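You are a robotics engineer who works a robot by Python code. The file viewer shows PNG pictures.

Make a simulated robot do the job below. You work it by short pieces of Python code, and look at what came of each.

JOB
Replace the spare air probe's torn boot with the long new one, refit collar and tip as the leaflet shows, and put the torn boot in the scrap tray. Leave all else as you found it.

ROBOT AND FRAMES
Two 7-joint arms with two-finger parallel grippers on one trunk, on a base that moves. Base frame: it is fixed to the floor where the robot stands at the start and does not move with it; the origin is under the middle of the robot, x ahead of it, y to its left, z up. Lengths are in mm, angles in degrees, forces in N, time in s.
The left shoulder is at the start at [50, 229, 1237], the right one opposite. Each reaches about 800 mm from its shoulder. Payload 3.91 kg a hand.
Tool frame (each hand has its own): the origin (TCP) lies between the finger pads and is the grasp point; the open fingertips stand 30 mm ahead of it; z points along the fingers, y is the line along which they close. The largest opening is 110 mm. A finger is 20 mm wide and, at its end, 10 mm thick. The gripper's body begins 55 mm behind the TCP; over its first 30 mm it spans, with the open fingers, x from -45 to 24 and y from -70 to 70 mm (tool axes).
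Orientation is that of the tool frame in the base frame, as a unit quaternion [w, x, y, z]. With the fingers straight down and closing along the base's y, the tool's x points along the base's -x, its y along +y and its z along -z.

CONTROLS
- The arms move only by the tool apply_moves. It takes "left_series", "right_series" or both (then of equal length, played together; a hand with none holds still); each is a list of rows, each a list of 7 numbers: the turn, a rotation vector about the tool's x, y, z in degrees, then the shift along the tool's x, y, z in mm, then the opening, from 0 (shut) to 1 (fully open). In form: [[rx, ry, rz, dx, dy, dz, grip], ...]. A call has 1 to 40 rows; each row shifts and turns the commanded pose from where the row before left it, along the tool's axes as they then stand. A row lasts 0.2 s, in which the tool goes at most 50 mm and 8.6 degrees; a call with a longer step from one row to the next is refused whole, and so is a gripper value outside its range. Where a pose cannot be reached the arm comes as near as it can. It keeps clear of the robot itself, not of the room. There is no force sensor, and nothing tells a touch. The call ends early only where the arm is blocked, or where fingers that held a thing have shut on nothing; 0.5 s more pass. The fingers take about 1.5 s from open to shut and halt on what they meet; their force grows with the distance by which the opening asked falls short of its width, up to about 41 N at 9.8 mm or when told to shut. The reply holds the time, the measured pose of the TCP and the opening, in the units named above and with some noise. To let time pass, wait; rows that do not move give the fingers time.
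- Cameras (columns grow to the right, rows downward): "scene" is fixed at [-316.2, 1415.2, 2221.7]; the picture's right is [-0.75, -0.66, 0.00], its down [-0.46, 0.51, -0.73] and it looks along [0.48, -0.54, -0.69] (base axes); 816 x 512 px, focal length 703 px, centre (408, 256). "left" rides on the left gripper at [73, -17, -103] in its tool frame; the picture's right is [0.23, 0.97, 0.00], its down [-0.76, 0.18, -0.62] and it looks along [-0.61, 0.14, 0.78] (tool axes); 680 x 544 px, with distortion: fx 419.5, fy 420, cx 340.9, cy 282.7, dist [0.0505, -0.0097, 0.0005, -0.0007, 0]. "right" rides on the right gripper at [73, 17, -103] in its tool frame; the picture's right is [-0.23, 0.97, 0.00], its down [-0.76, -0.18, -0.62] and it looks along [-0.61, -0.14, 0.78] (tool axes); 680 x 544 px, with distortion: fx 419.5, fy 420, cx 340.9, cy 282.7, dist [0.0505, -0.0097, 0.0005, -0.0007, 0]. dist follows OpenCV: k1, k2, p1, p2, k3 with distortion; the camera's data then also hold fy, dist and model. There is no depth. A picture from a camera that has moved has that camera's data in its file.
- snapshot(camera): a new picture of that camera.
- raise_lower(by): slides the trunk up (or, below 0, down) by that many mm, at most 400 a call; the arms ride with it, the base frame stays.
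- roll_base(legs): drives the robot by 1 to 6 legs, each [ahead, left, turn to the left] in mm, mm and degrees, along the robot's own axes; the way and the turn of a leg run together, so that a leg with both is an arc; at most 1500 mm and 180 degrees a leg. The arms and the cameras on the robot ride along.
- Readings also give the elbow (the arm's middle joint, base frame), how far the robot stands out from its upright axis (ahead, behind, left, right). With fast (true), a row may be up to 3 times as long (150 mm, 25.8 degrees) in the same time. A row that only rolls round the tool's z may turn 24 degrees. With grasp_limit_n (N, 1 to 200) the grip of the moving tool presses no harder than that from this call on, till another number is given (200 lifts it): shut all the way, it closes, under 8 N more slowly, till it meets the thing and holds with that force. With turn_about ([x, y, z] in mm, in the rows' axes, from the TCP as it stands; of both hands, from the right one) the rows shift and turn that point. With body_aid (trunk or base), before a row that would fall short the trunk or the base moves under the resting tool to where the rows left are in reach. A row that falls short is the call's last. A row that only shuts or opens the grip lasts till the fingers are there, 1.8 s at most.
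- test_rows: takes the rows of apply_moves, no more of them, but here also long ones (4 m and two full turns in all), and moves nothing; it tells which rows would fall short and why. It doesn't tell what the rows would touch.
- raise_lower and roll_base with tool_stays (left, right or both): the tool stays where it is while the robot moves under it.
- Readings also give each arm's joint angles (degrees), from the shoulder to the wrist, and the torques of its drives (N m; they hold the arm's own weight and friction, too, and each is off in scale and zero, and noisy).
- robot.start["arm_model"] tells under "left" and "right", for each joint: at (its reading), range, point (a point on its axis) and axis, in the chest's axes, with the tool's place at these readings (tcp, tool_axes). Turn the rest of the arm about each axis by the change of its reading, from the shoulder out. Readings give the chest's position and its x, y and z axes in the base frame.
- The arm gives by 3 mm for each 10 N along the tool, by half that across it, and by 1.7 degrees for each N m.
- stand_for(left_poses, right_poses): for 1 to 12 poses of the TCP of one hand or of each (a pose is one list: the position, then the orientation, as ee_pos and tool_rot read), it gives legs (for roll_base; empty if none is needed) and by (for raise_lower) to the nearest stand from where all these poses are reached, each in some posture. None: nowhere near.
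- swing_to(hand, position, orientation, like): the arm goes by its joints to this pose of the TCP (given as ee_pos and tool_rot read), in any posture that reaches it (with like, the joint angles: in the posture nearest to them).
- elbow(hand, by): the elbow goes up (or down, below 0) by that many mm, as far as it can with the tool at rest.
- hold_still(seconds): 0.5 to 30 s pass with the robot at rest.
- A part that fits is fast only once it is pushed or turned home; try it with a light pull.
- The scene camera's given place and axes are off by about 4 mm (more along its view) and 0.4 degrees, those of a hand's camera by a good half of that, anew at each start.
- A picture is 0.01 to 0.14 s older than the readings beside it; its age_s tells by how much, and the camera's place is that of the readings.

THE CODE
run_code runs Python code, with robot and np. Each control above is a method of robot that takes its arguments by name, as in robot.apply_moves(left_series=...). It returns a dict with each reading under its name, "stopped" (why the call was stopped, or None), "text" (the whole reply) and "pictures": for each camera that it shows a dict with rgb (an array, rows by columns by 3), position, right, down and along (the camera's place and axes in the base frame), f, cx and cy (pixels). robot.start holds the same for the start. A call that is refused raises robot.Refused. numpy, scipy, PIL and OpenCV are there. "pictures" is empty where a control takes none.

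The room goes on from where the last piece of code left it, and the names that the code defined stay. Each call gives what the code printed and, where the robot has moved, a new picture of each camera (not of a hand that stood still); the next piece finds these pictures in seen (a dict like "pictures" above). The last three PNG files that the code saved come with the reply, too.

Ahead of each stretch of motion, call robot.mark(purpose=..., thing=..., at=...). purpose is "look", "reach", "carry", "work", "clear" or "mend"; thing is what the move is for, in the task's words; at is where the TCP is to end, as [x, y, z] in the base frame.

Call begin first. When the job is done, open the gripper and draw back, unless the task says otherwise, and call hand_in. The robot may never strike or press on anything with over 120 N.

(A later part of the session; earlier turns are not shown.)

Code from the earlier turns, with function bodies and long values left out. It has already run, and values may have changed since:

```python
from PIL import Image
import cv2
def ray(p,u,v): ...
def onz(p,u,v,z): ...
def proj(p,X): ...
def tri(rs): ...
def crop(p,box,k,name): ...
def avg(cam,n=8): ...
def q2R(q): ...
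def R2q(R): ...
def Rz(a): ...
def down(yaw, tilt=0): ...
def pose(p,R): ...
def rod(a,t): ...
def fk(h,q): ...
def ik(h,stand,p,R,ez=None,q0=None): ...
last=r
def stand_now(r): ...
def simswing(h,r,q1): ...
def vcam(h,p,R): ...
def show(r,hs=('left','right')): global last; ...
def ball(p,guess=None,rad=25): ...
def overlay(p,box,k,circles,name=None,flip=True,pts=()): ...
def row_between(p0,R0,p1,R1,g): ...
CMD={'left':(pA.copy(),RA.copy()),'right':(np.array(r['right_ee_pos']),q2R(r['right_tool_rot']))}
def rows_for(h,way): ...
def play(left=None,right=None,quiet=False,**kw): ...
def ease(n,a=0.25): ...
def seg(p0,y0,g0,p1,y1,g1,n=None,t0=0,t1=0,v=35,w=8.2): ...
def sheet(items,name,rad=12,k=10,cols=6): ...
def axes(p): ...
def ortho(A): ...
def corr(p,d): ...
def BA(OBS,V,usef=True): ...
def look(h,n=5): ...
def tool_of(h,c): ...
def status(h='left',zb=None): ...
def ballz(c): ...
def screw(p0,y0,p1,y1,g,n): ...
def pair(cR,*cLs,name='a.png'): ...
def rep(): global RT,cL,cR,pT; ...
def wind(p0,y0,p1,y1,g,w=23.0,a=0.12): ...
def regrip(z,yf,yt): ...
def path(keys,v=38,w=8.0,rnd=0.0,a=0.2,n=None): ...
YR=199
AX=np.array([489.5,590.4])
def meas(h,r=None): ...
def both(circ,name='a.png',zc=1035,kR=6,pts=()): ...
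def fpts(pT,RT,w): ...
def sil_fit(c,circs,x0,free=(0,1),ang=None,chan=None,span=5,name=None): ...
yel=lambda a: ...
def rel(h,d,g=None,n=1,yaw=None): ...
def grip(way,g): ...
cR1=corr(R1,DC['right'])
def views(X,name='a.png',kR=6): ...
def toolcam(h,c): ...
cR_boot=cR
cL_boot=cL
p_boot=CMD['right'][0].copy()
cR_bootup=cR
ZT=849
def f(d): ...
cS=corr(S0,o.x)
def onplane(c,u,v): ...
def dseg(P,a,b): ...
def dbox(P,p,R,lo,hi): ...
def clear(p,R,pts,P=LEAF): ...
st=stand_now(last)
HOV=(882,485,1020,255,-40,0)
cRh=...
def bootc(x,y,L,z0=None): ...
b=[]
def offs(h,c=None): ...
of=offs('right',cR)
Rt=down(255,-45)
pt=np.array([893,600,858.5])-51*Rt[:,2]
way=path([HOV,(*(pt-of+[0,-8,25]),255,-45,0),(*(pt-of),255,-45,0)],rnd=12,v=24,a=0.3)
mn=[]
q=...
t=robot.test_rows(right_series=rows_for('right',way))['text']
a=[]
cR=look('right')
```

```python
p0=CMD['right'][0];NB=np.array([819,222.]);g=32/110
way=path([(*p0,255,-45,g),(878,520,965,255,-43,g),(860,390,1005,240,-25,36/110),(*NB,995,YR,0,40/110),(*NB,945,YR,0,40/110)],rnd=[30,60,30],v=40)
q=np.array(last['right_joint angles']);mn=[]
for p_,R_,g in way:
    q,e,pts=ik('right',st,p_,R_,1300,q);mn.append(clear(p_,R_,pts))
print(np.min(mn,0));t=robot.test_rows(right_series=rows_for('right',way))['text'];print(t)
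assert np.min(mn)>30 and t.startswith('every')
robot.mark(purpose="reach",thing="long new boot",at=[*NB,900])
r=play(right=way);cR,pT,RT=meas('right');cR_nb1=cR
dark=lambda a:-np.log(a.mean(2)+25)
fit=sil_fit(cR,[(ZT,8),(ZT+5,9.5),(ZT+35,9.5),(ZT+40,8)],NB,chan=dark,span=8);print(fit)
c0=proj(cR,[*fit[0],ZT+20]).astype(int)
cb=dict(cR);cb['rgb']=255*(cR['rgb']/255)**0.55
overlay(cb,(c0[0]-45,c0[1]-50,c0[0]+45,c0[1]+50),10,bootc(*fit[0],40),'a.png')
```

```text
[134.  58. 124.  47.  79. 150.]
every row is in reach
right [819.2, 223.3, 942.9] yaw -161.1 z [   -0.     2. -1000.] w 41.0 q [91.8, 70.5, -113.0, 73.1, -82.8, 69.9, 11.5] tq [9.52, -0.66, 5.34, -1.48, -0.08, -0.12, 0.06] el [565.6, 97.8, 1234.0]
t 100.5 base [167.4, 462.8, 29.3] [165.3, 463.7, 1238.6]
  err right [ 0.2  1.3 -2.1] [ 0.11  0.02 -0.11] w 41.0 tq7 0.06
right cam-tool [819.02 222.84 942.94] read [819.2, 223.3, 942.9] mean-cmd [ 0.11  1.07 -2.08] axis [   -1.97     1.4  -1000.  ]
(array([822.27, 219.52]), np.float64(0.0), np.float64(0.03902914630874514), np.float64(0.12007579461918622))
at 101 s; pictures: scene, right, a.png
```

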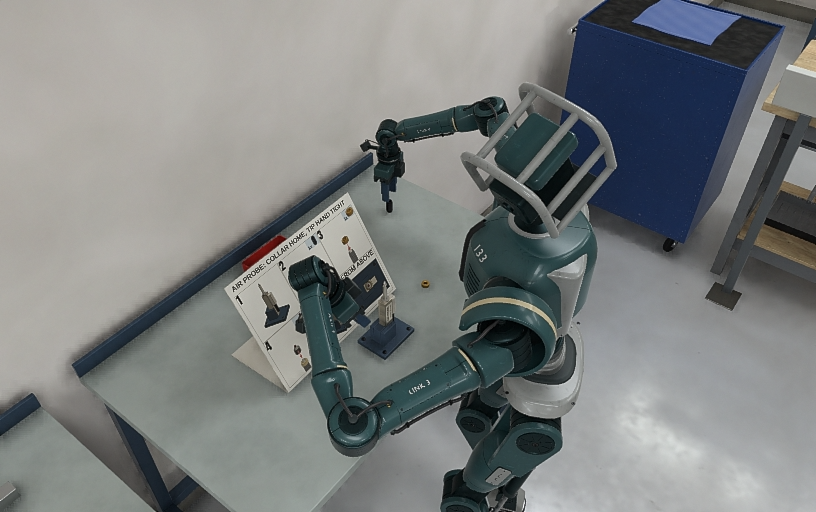

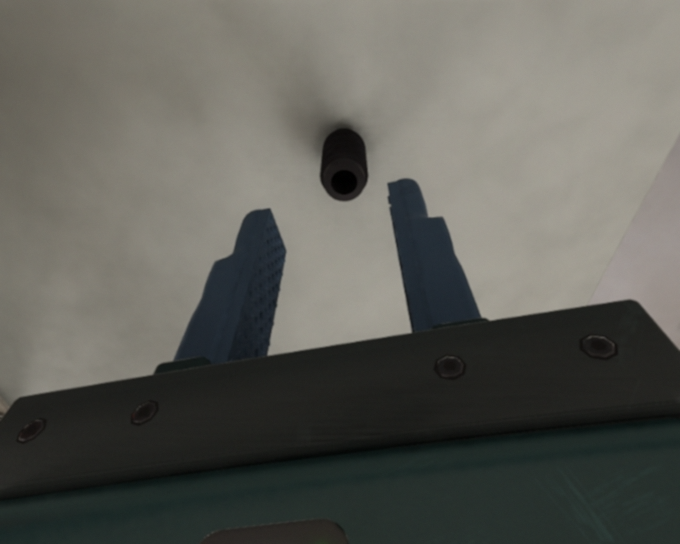

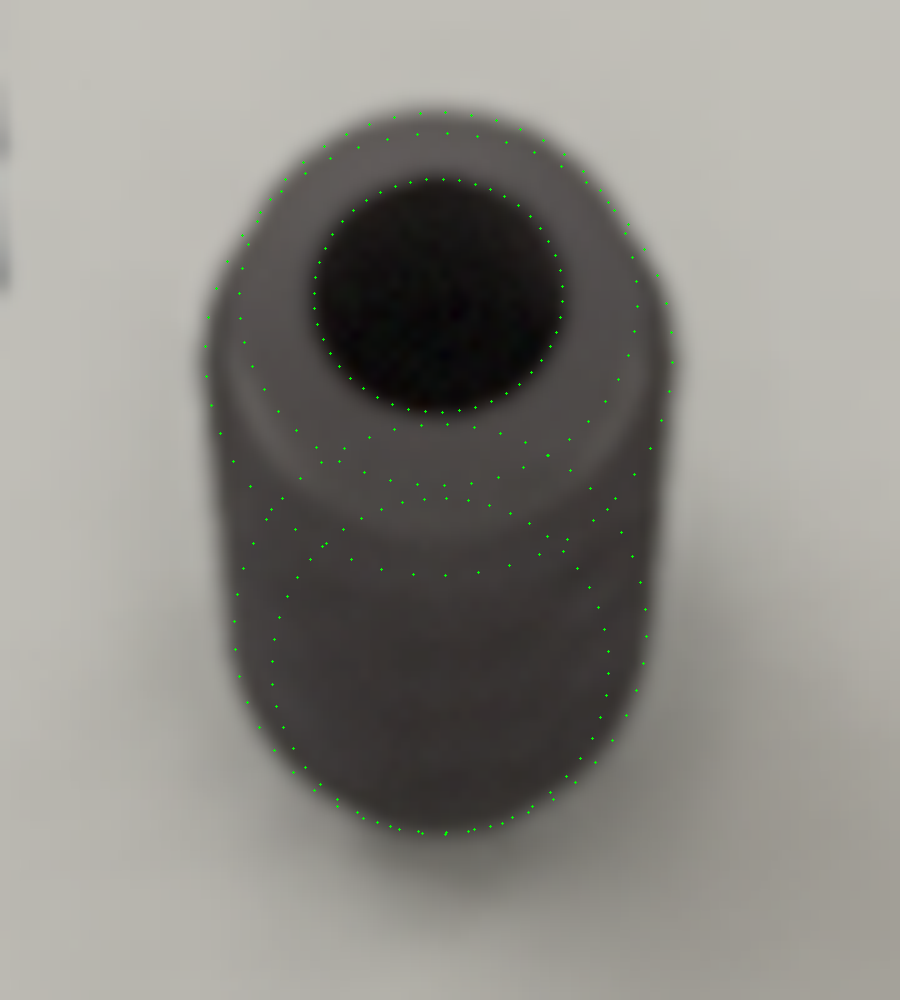

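```python
p0=CMD['right'][0];d=np.r_[fit[0]-pT[:2],0]
way=path([(*p0,YR,0,40/110),(*(p0+d+[0,0,-20]),YR,0,34/110),(*(p0+d+[0,0,-42.5]),YR,0,28/110)],rnd=8,n=5)
r=play(right=way);cR,pT,RT=meas('right');cR_nb2=cR
fit=sil_fit(cR,[(ZT,8),(ZT+5,9.5),(ZT+35,9.5),(ZT+40,8)],fit[0],chan=dark,span=5);print(fit,RT.T@(np.r_[fit[0],ZT+25]-pT))
def hole(c,g,rad=22,fr=0.5):
    a=np.asarray(c['rgb'],float).mean(2);u0,v0=int(g[0]-rad),int(g[1]-rad);b=cv2.GaussianBlur(a[v0:v0+2*rad,u0:u0+2*rad],(0,0),1)
    b=cv2.resize(b,None,fx=4,fy=4,interpolation=cv2.INTER_CUBIC)
    yy,xx=np.mgrid[:8*rad,:8*rad];rr=np.hypot(xx-4*rad,yy-4*rad)/4
    lo=np.median(b[rr<5]);hi=np.percentile(b[(rr>18)&(rr<21)],25)
    n,lab,stt,cen=cv2.connectedComponentsWithStats((b<lo+fr*(hi-lo)).astype(np.uint8));i=lab[4*rad,4*rad]
    return (cen[i]+0.5)/4-0.5+[u0,v0],np.sqrt(stt[i,4]/np.pi)/4
print('old boot hole',hole(cR_bootup,(333,246)),'new',hole(cR,proj(cR,[*fit[0],ZT+40])))
def gam(c): q=dict(c);q['rgb']=255*(c['rgb']/255)**0.55;return q
Image.fromarray(np.hstack([overlay(gam(c),(280,160,390,290),7,[]) for c in (cR_bootup,cR)])).save('a.png')
```

```text
right [821.4, 219.0, 902.0] yaw -161.1 z [   -2.     2. -1000.] w 28.2 q [85.6, 67.5, -113.2, 68.0, -80.6, 64.3, 9.0] tq [9.77, 0.64, 4.89, -1.59, -0.1, -0.12, 0.1] el [574.0, 105.8, 1220.8]
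t 102.0 base [167.4, 462.8, 29.3] [165.3, 463.7, 1238.6]
  err right [-0.85  0.32 -0.5 ] [ 0.09  0.13 -0.11] w 28.2 tq7 0.1
right cam-tool [821.48 219.79 901.26] read [821.4, 219.0, 902.0] mean-cmd [-0.81  0.71 -0.87] axis [   -2.32     1.96 -1000.  ]
(array([821.87, 220.19]), np.float64(0.0), np.float64(-0.05456702404531865), np.float64(0.11239131466522181)) [ 0.53 -0.18 27.26]
old boot hole (array([333.31, 246.26]), np.float64(13.90157867471655)) new (array([331.8 , 243.67]), np.float64(14.209431363708955))
at 102 s; pictures: scene, right, a.png
```

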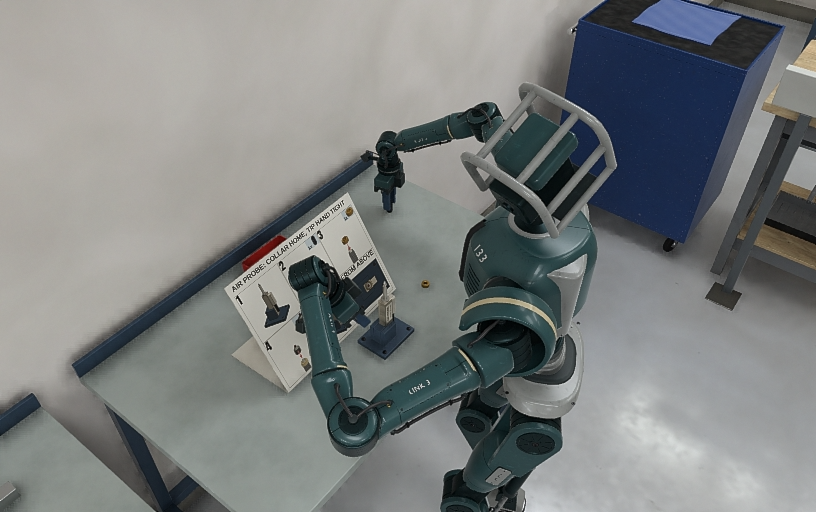

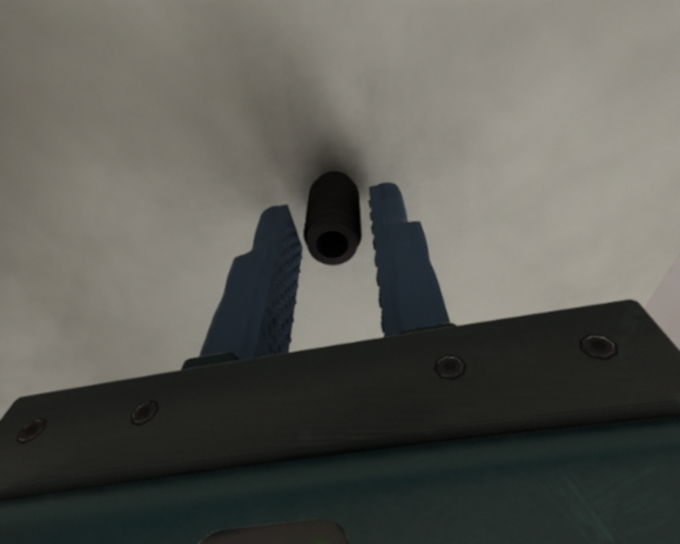

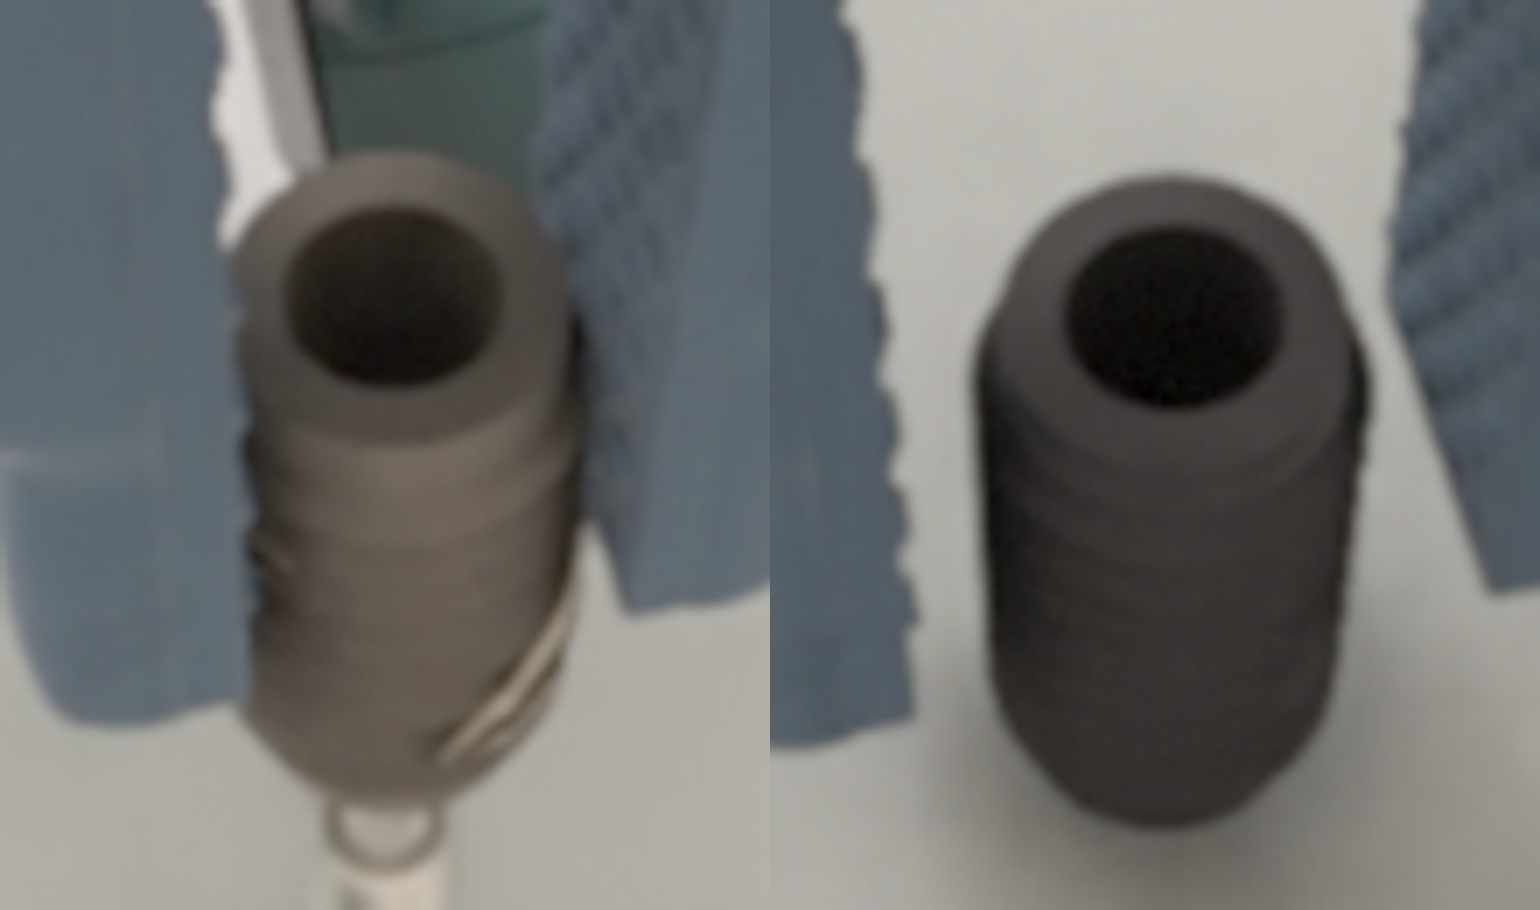

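```python
r=play(right=rel('right',(0,0,0),0,1));cR=look('right');cR_nb3=cR;print(hole(cR,(332,244)))
assert 17<r['right_gripper_width']<20
p0=CMD['right'][0];H=p_boot[:2]
way=path([(*p0,YR,0,0),(p0[0],p0[1],965,YR,0,0),(575,400,1120,YR,0,0),(*H,1128,YR,0,0),(*H,1110,YR,0,0)],rnd=[35,100,12],v=40)
q=np.array(last['right_joint angles']);mn=[]
for p_,R_,g in way:
    q,e,pts=ik('right',st,p_,R_,1280,q);mn.append(clear(p_,R_,pts))
print(np.min(mn,0));t=robot.test_rows(right_series=rows_for('right',way))['text'];print(t)
assert np.min(mn)>30 and t.startswith('every')
robot.mark(purpose="carry",thing="long new boot",at=[*AX,1045])
r=play(right=way)
cR,pT,RT=meas('right');cL=look('left');print(hole(cR,(332,244)))
both([],kR=6,zc=1035)
```

```text
right [821.4, 219.0, 901.9] yaw -161.1 z [   -2.     2. -1000.] w 18.2 q [85.6, 67.5, -113.2, 68.1, -80.6, 64.3, 9.1] tq [9.67, 0.09, 4.93, -1.88, -0.02, -0.05, 0.05] el [574.0, 105.8, 1220.8]
t 102.5 base [167.4, 462.8, 29.3] [165.3, 463.7, 1238.6]
  err right [-0.85  0.32 -0.6 ] [ 0.09  0.13 -0.11] w 18.2 tq7 0.05
(array([332.57, 243.59]), np.float64(14.273689835691139))
[ 84.  66.  83. 144. 162. 180.]
every row is in reach
right [491.0, 590.8, 1108.8] yaw -161.2 z [   -3.     4. -1000.] w 18.2 q [111.6, 25.6, -99.8, 117.0, -72.6, 81.0, 98.8] tq [10.45, -0.05, 5.43, -2.64, -0.06, -0.04, 0.02] el [610.8, 316.2, 1340.7]
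t 106.6 base [167.4, 462.8, 29.3] [166.0, 462.1, 1236.1]
  err right [ 0.8  0.5 -1.2] [ 0.21  0.15 -0.24] w 18.2 tq7 0.02
right cam-tool [ 489.59  590.49 1108.87] read [491.0, 590.8, 1108.8] mean-cmd [ 0.1   0.35 -1.17] axis [   -2.38     1.48 -1000.  ]
(array([332.05, 243.42]), np.float64(14.200327915137432))
at 107 s; pictures: scene, right, a.png
```

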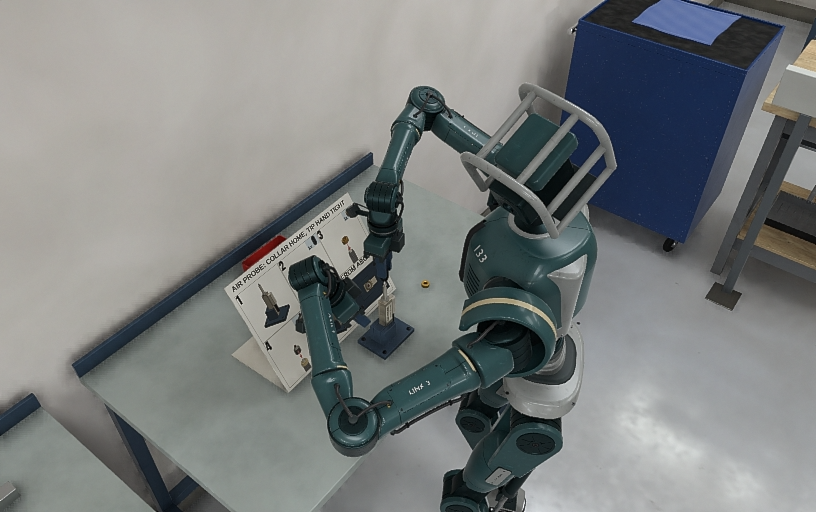

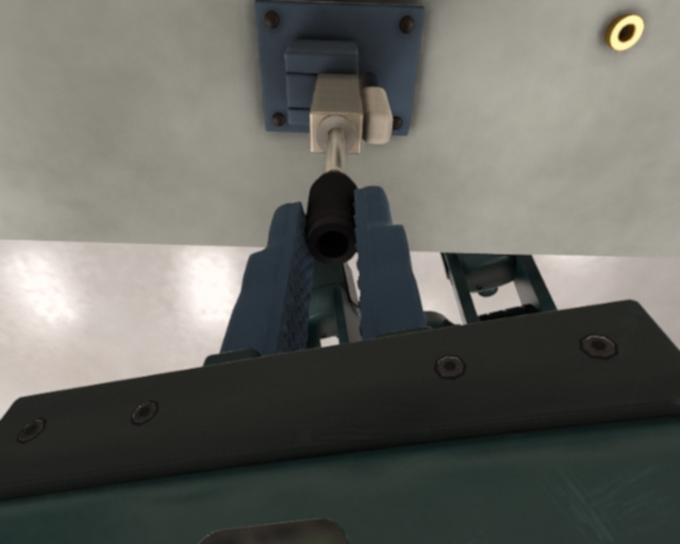

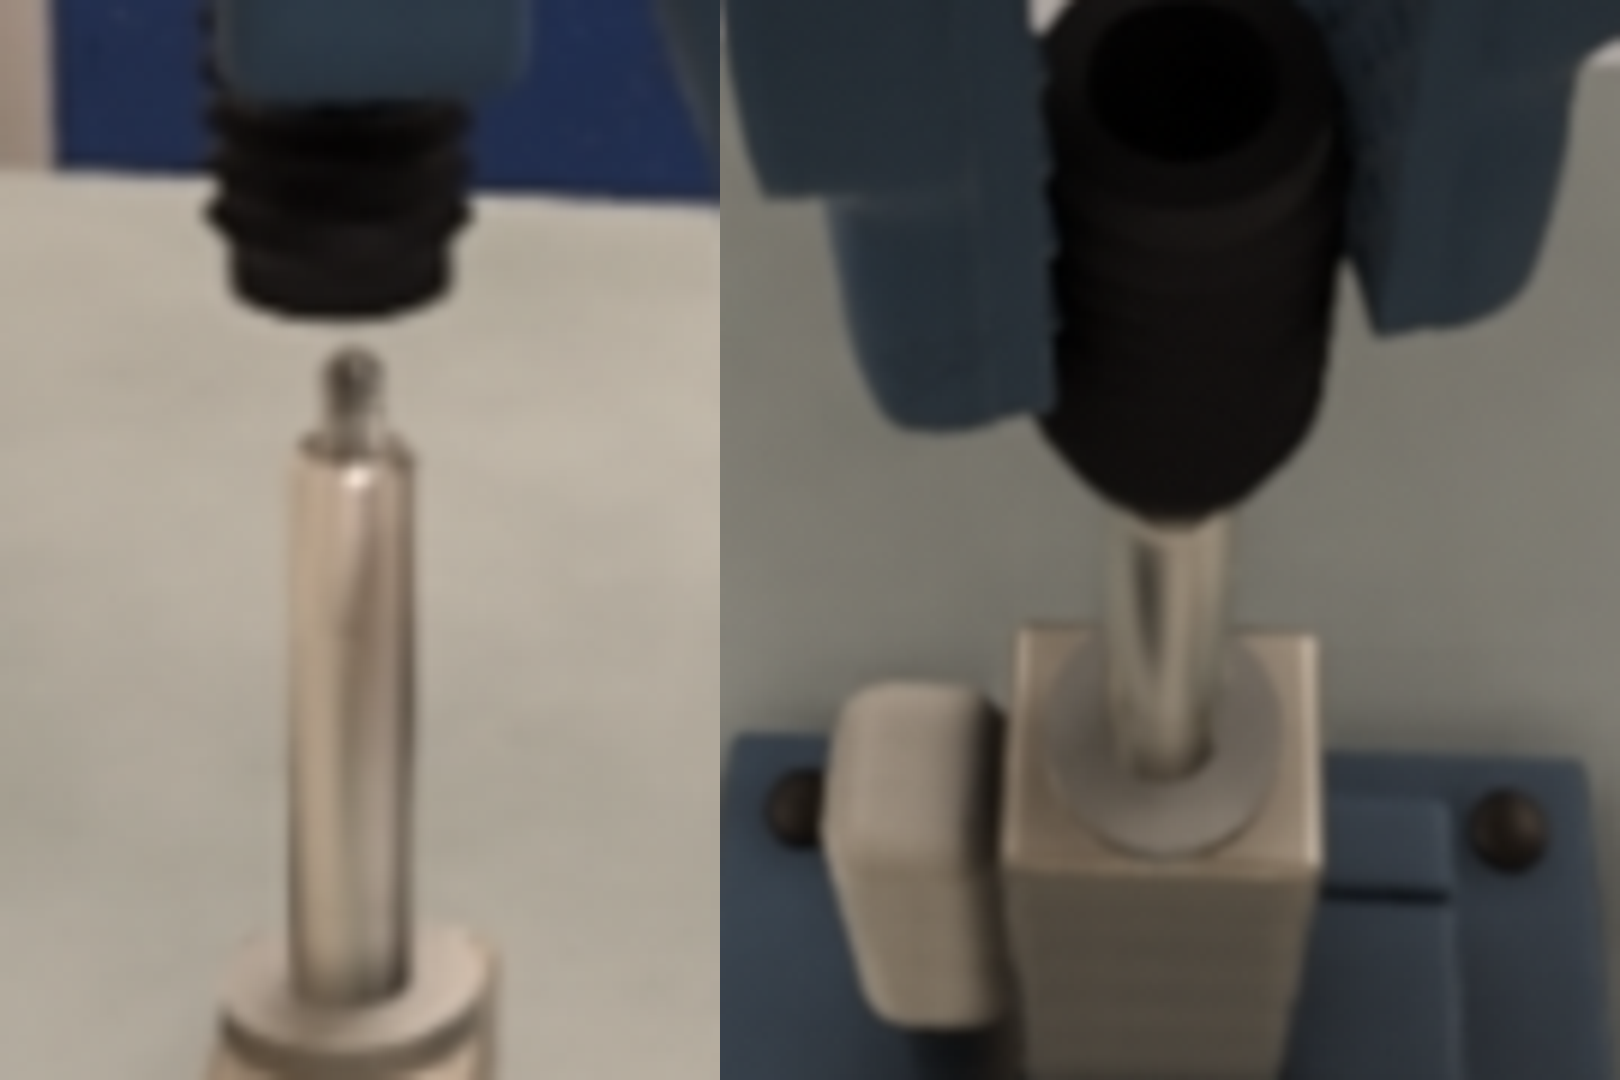

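```python
from scipy.ndimage import map_coordinates
def lateral(c,z,rad,chan,x0=None,span=1.8,dz=1.0,sign=0):
    """centre of an upright cylinder across the line of sight, from its two edges"""
    x0=AX if x0 is None else x0
    v=x0-c['position'][:2];v=v/np.linalg.norm(v);e=np.array([-v[1],v[0]])
    ss=np.arange(-rad-4,rad+4,0.05);g=chan(np.asarray(c['rgb'],float));pr=0
    for zz in np.linspace(z-dz,z+dz,7):
        P=proj(c,np.c_[x0+ss[:,None]*e,zz+0*ss]);pr=pr+map_coordinates(g,[P[:,1],P[:,0]],order=3)
    gr=np.gradient(pr);out=[]
    for sg in (-1,1):
        m=np.abs(ss-sg*rad)<span;gg=np.abs(gr) if sign==0 else -sg*sign*gr;out.append(ss[m][np.argmax(gg[m])])
    return round((out[0]+out[1])/2,2),round(out[1]-out[0],2),e.round(3)
lum=lambda a:a.mean(2)
print('L boot',lateral(cL,1058.5,8,dark,sign=1),'stud',lateral(cL,1048,2,lum,span=1),'shaft',lateral(cL,1030,4.8,lum,dz=5,span=0.9))
print('R shaft',lateral(cR,1025,4.8,lum,dz=5,span=1.2),'disc',lateral(cR,993,10,lum,span=1.2))
print('R boot',sil_fit(cR,[(1056.6,8),(1061.6,9.5),(1091.6,9.5)],AX,chan=dark,ang=np.arange(190,331,6)))
print(onz(cR,*hole(cR,(332,244))[0],1096.6))
overlay(gam(cR),(300,105,370,205),12,[(*AX,993,10),(*AX,993,4.8),(*AX,1020,4.8),(*AX,1056.6,8),(*AX,1061.6,9.5)],'a.png')
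```

```text
L boot (np.float64(0.55), np.float64(15.7), array([0.98, 0.2 ])) stud (np.float64(-0.53), np.float64(4.35), array([0.98, 0.2 ])) shaft (np.float64(-0.17), np.float64(9.85), array([0.98, 0.2 ]))
R shaft (np.float64(-0.12), np.float64(8.65), array([ 0.06, -1.  ])) disc (np.float64(0.13), np.float64(22.05), array([ 0.06, -1.  ]))
R boot (array([489.79, 590.81]), np.float64(0.0), np.float64(-0.04491699078175196), np.float64(0.1616993334278035))
[ 490.42  590.83 1096.6 ]
at 107 s; pictures: a.png
```

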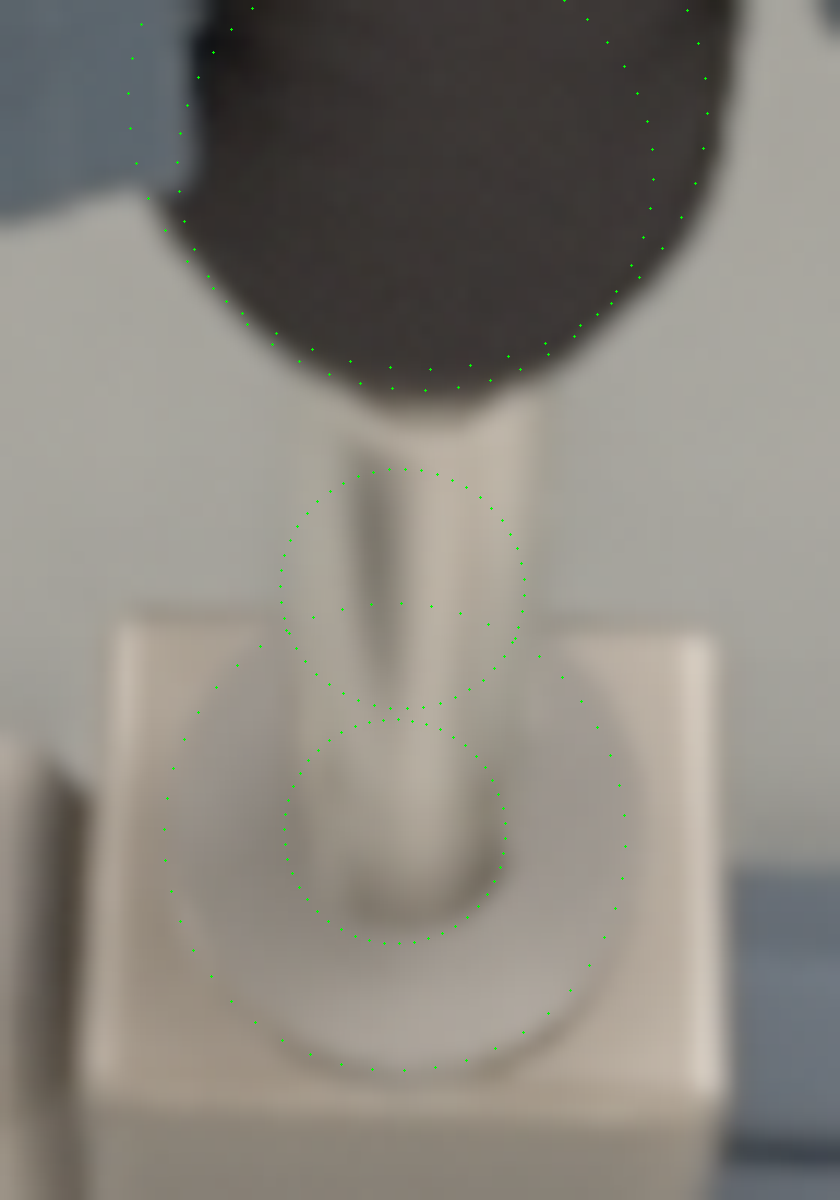

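```python
robot.mark(purpose="work",thing="long new boot",at=[*AX,1045])
p0=CMD['right'][0];Rr=CMD['right'][1]
way=[(p0+[-0.85,0,-dz],Rr,0) for dz in (3,7,11,14,17,21)]
r=play(right=way)
cR,pT,RT=meas('right');cL=look('left');print(hole(cR,(332,244)))
print('L boot',lateral(cL,1038,8,dark,sign=1),'shaft',lateral(cL,1020,4.8,lum,dz=5,span=0.9))
both([(*AX,1035.6,8)],kR=6,zc=1035)
```

```text
right [489.0, 591.4, 1087.5] yaw -161.0 z [   -2.     2. -1000.] w 18.2 q [109.3, 25.0, -101.8, 117.6, -75.6, 79.1, 99.7] tq [10.58, -0.31, 5.53, -2.77, -0.18, -0.11, -0.01] el [616.3, 322.6, 1331.4]
t 108.1 base [167.4, 462.8, 29.3] [165.9, 462.0, 1236.1]
  err right [-0.35  1.1  -1.5 ] [0.09 0.13 0.  ] w 18.2 tq7 -0.01
right cam-tool [ 489.14  591.16 1085.93] read [489.0, 591.4, 1087.5] mean-cmd [-0.28  0.98 -2.29] axis [  -5.77    0.49 -999.98]
(array([332.16, 243.41]), np.float64(14.153317287796412))
L boot (np.float64(0.28), np.float64(17.25), array([0.98, 0.2 ])) shaft (np.float64(-0.17), np.float64(9.95), array([0.98, 0.2 ]))
at 108 s; pictures: scene, right, a.png
```

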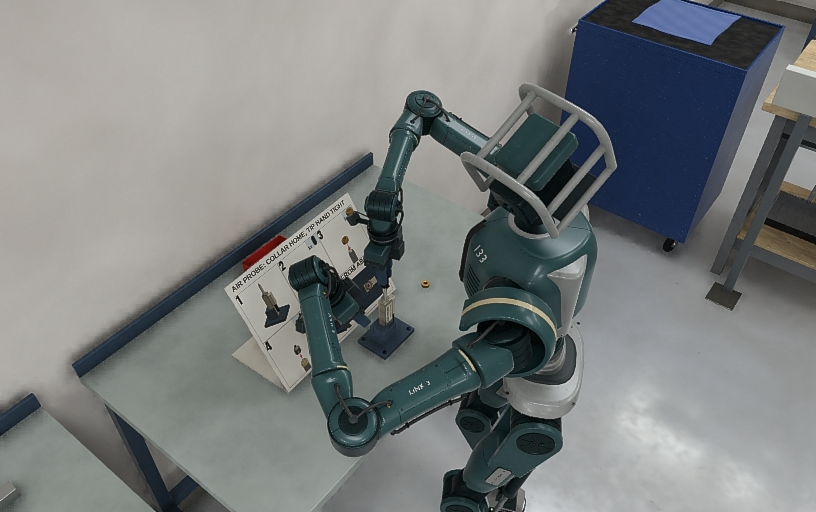

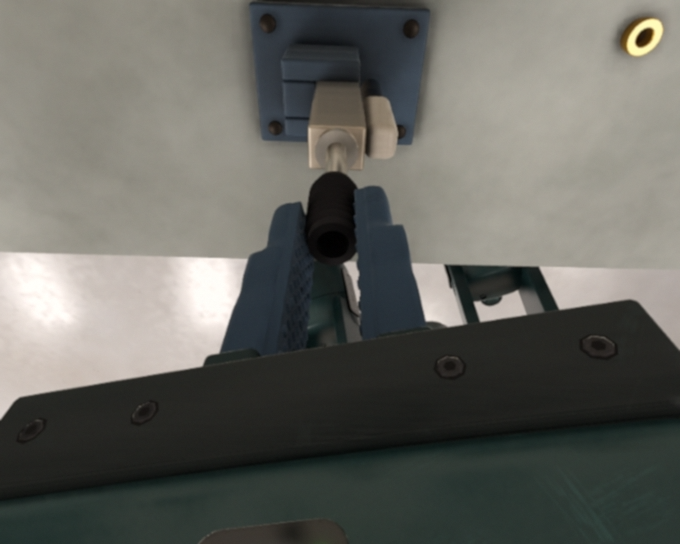

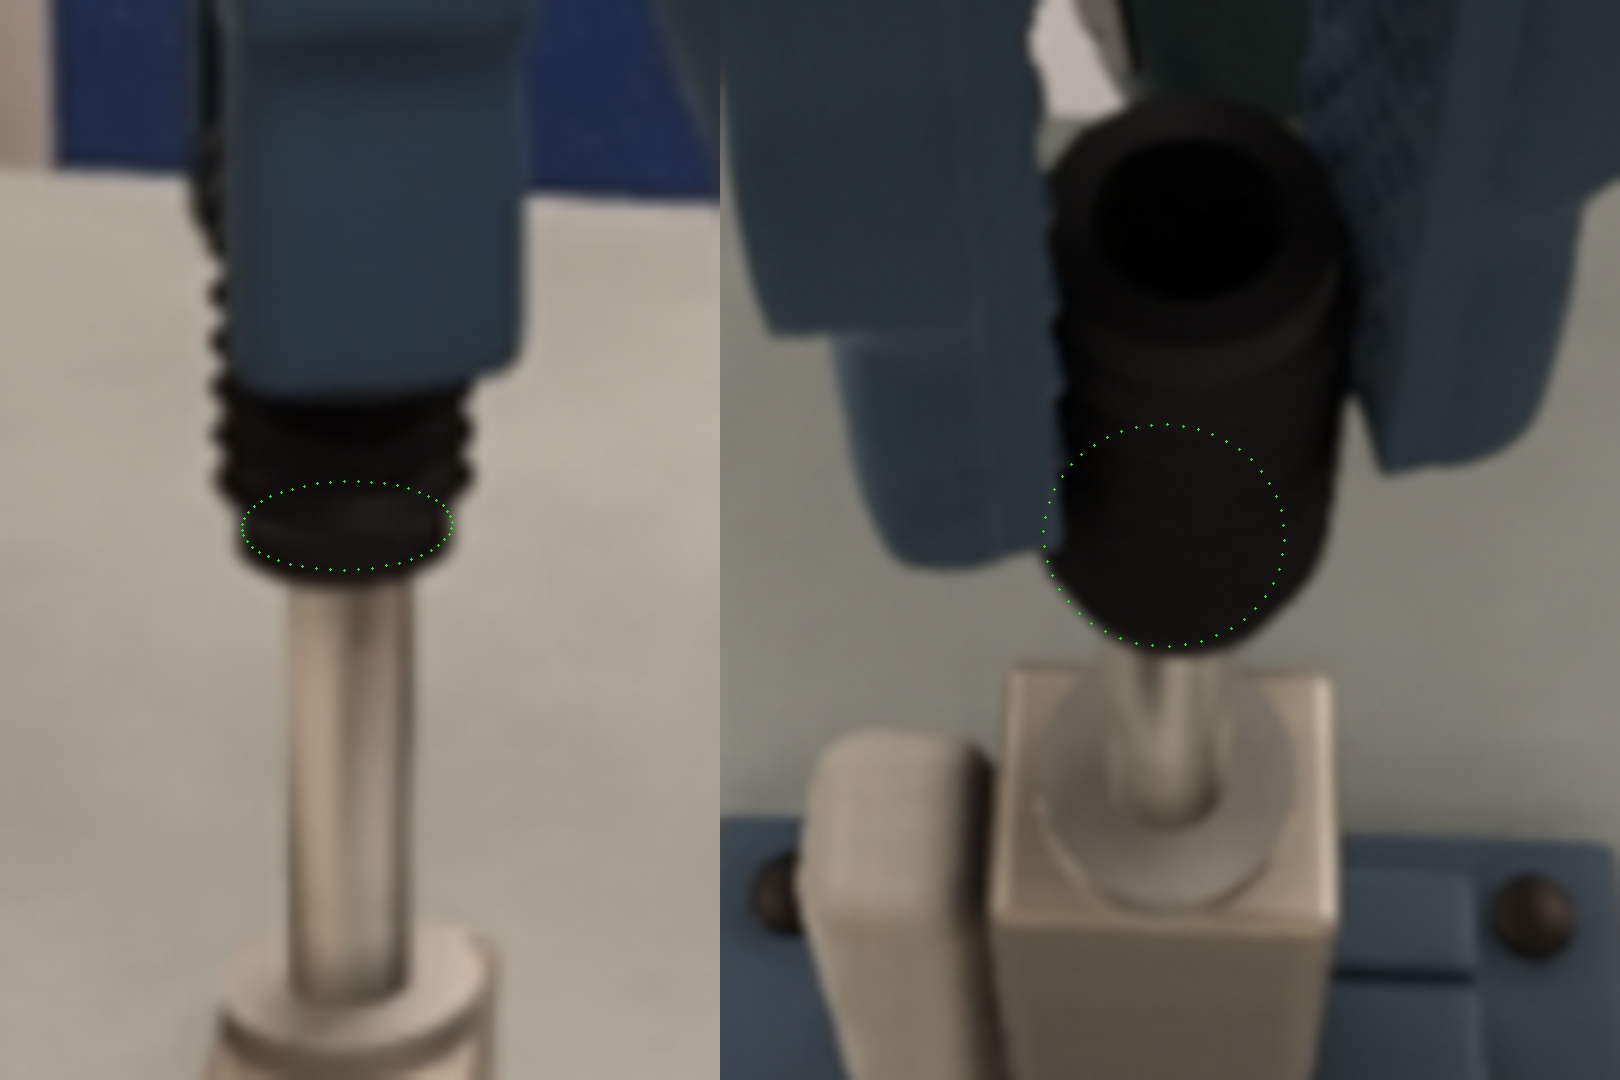

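```python
p0=CMD['right'][0]
way=[(p0+[-0.2,-0.1,-dz],Rr,0) for dz in (5,13,22,30,36,40,42.5,44.5)]
r=play(right=way)
cR,pT,RT=meas('right');cL=look('left')
def cmpL(cs,name='b.png',box=(438,190,502,300),k=9): Image.fromarray(np.hstack([overlay(gam(c),box,k,[]) for c in cs])).save(name)
def cmpR(cs,name='a.png',box=(285,150,385,290),k=7): Image.fromarray(np.hstack([overlay(gam(c),box,k,[]) for c in cs])).save(name)
cmpL([cL_boot,cL]);cmpR([cR_boot,cR])
```

```text
right [488.8, 591.1, 1045.3] yaw -161.1 z [    0.     0. -1000.] w 18.2 q [105.1, 24.1, -105.5, 118.3, -81.9, 75.4, 101.5] tq [8.15, -1.2, 3.53, -1.86, -0.12, -0.29, 0.05] el [623.3, 330.7, 1304.9]
t 110.0 base [167.4, 462.8, 29.3] [165.7, 462.0, 1236.2]
  err right [-0.35  0.9   0.8 ] [ 0.    0.   -0.11] w 18.2 tq7 0.05
right cam-tool [ 487.48  591.62 1044.36] read [488.8, 591.1, 1045.3] mean-cmd [-1.01  1.16  0.33] axis [  -2.33    2.25 -999.99]
at 110 s; pictures: scene, right, b.png, a.png
```

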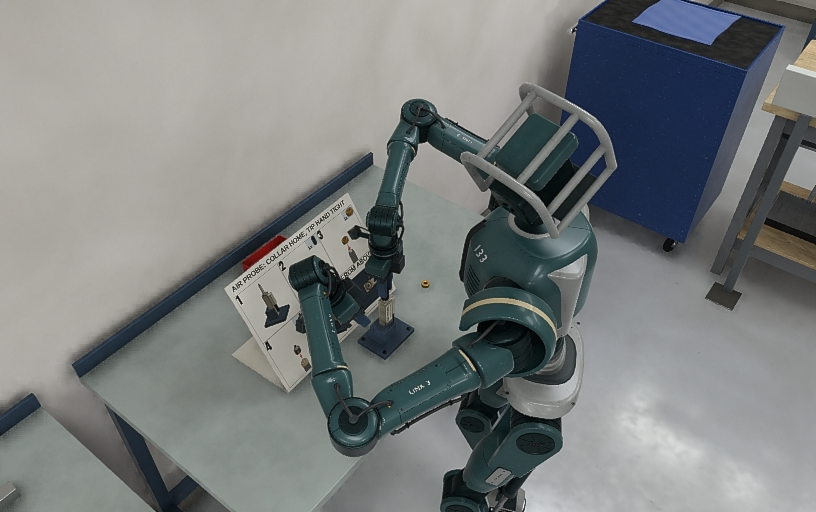

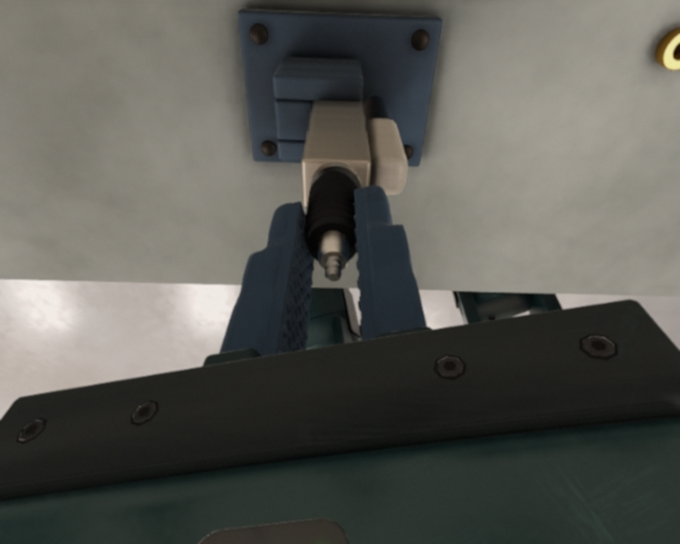

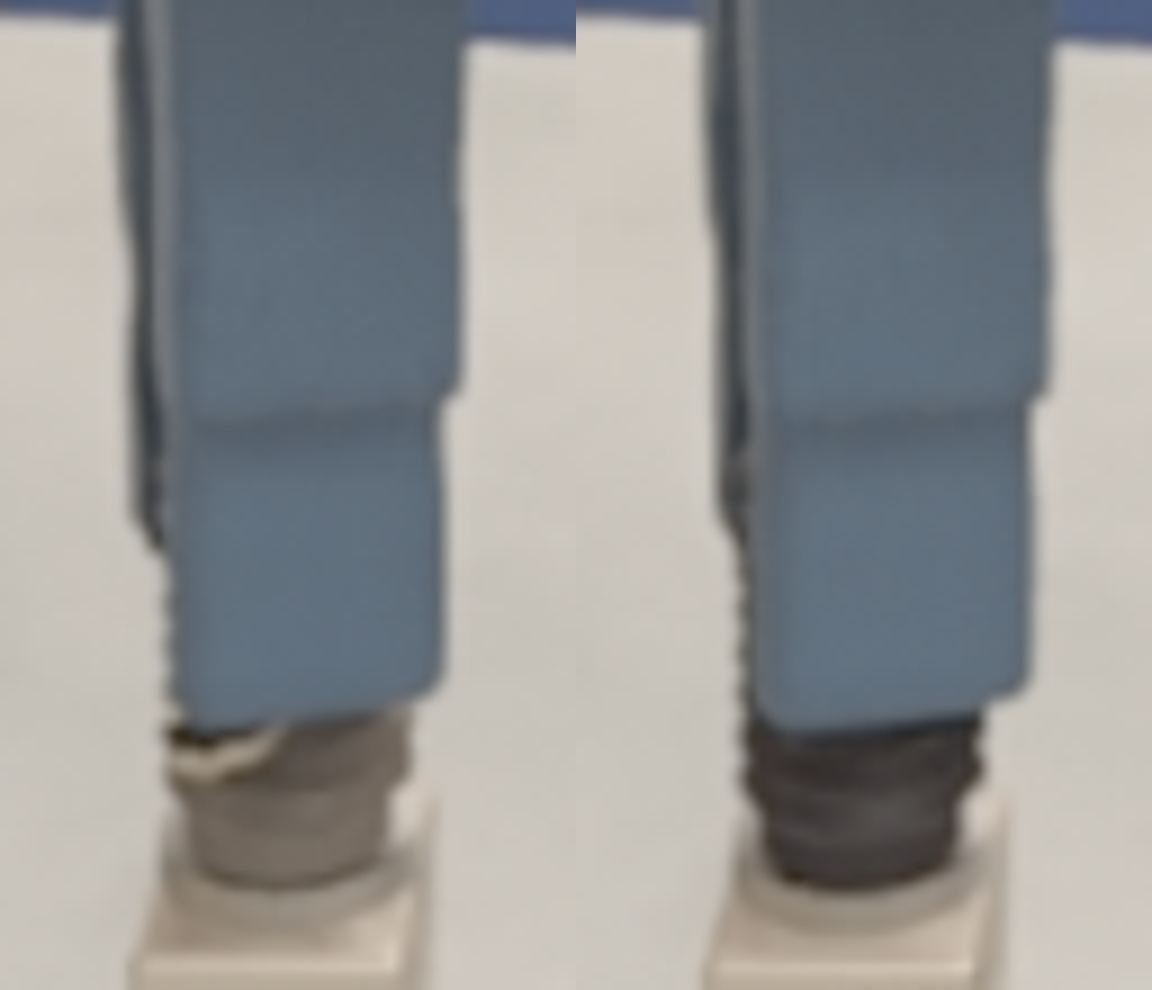

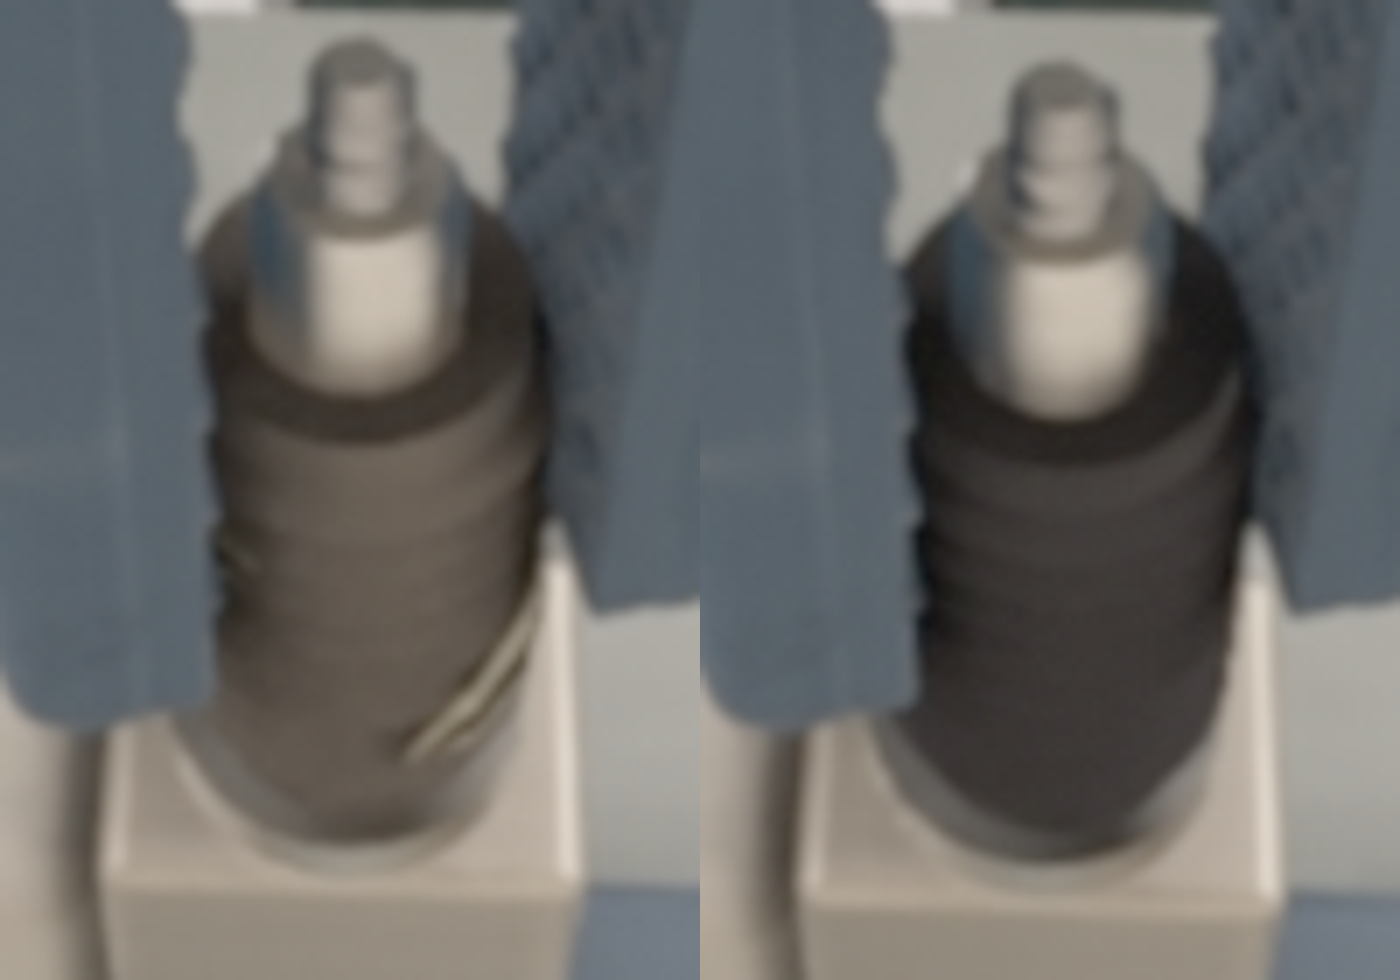

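```python
cL_seat=cL;cR_seat=cR
r=play(right=rel('right',(0,0,-3),0,2));cL_p=look('left');cR_p=look('right')
r=play(right=rel('right',(0,0,5.8),0,3));cR,pT,RT=meas('right');cL=look('left')
cmpL([cL_seat,cL_p,cL]);cmpR([cR_seat,cR_p,cR],k=6)
```

```text
right [488.7, 591.1, 1045.2] yaw -161.1 z [    0.     0. -1000.] w 18.2 q [105.1, 24.1, -105.5, 118.2, -81.9, 75.5, 101.5] tq [7.0, -1.45, 2.37, -1.69, -0.21, -0.48, 0.05] el [621.2, 326.8, 1309.9]
t 110.5 base [167.4, 462.8, 29.3] [165.1, 462.4, 1237.6]
  err right [-0.45  0.9   3.7 ] [ 0.    0.   -0.11] w 18.2 tq7 0.05
right [488.8, 591.1, 1045.3] yaw -161.1 z [   -2.    -0. -1000.] w 18.2 q [105.1, 24.2, -105.4, 118.3, -81.8, 75.5, 101.5] tq [10.89, 0.2, 5.65, -1.51, 0.11, -0.1, 0.02] el [621.2, 326.8, 1309.9]
t 111.4 base [167.4, 462.8, 29.3] [165.6, 462.9, 1237.3]
  err right [-0.35  0.9  -2.  ] [-0.02  0.11 -0.11] w 18.2 tq7 0.02
right cam-tool [ 487.58  591.66 1044.33] read [488.8, 591.1, 1045.3] mean-cmd [-0.96  1.18 -2.48] axis [  -3.3     1.79 -999.99]
at 111 s; pictures: scene, b.png, a.png
```

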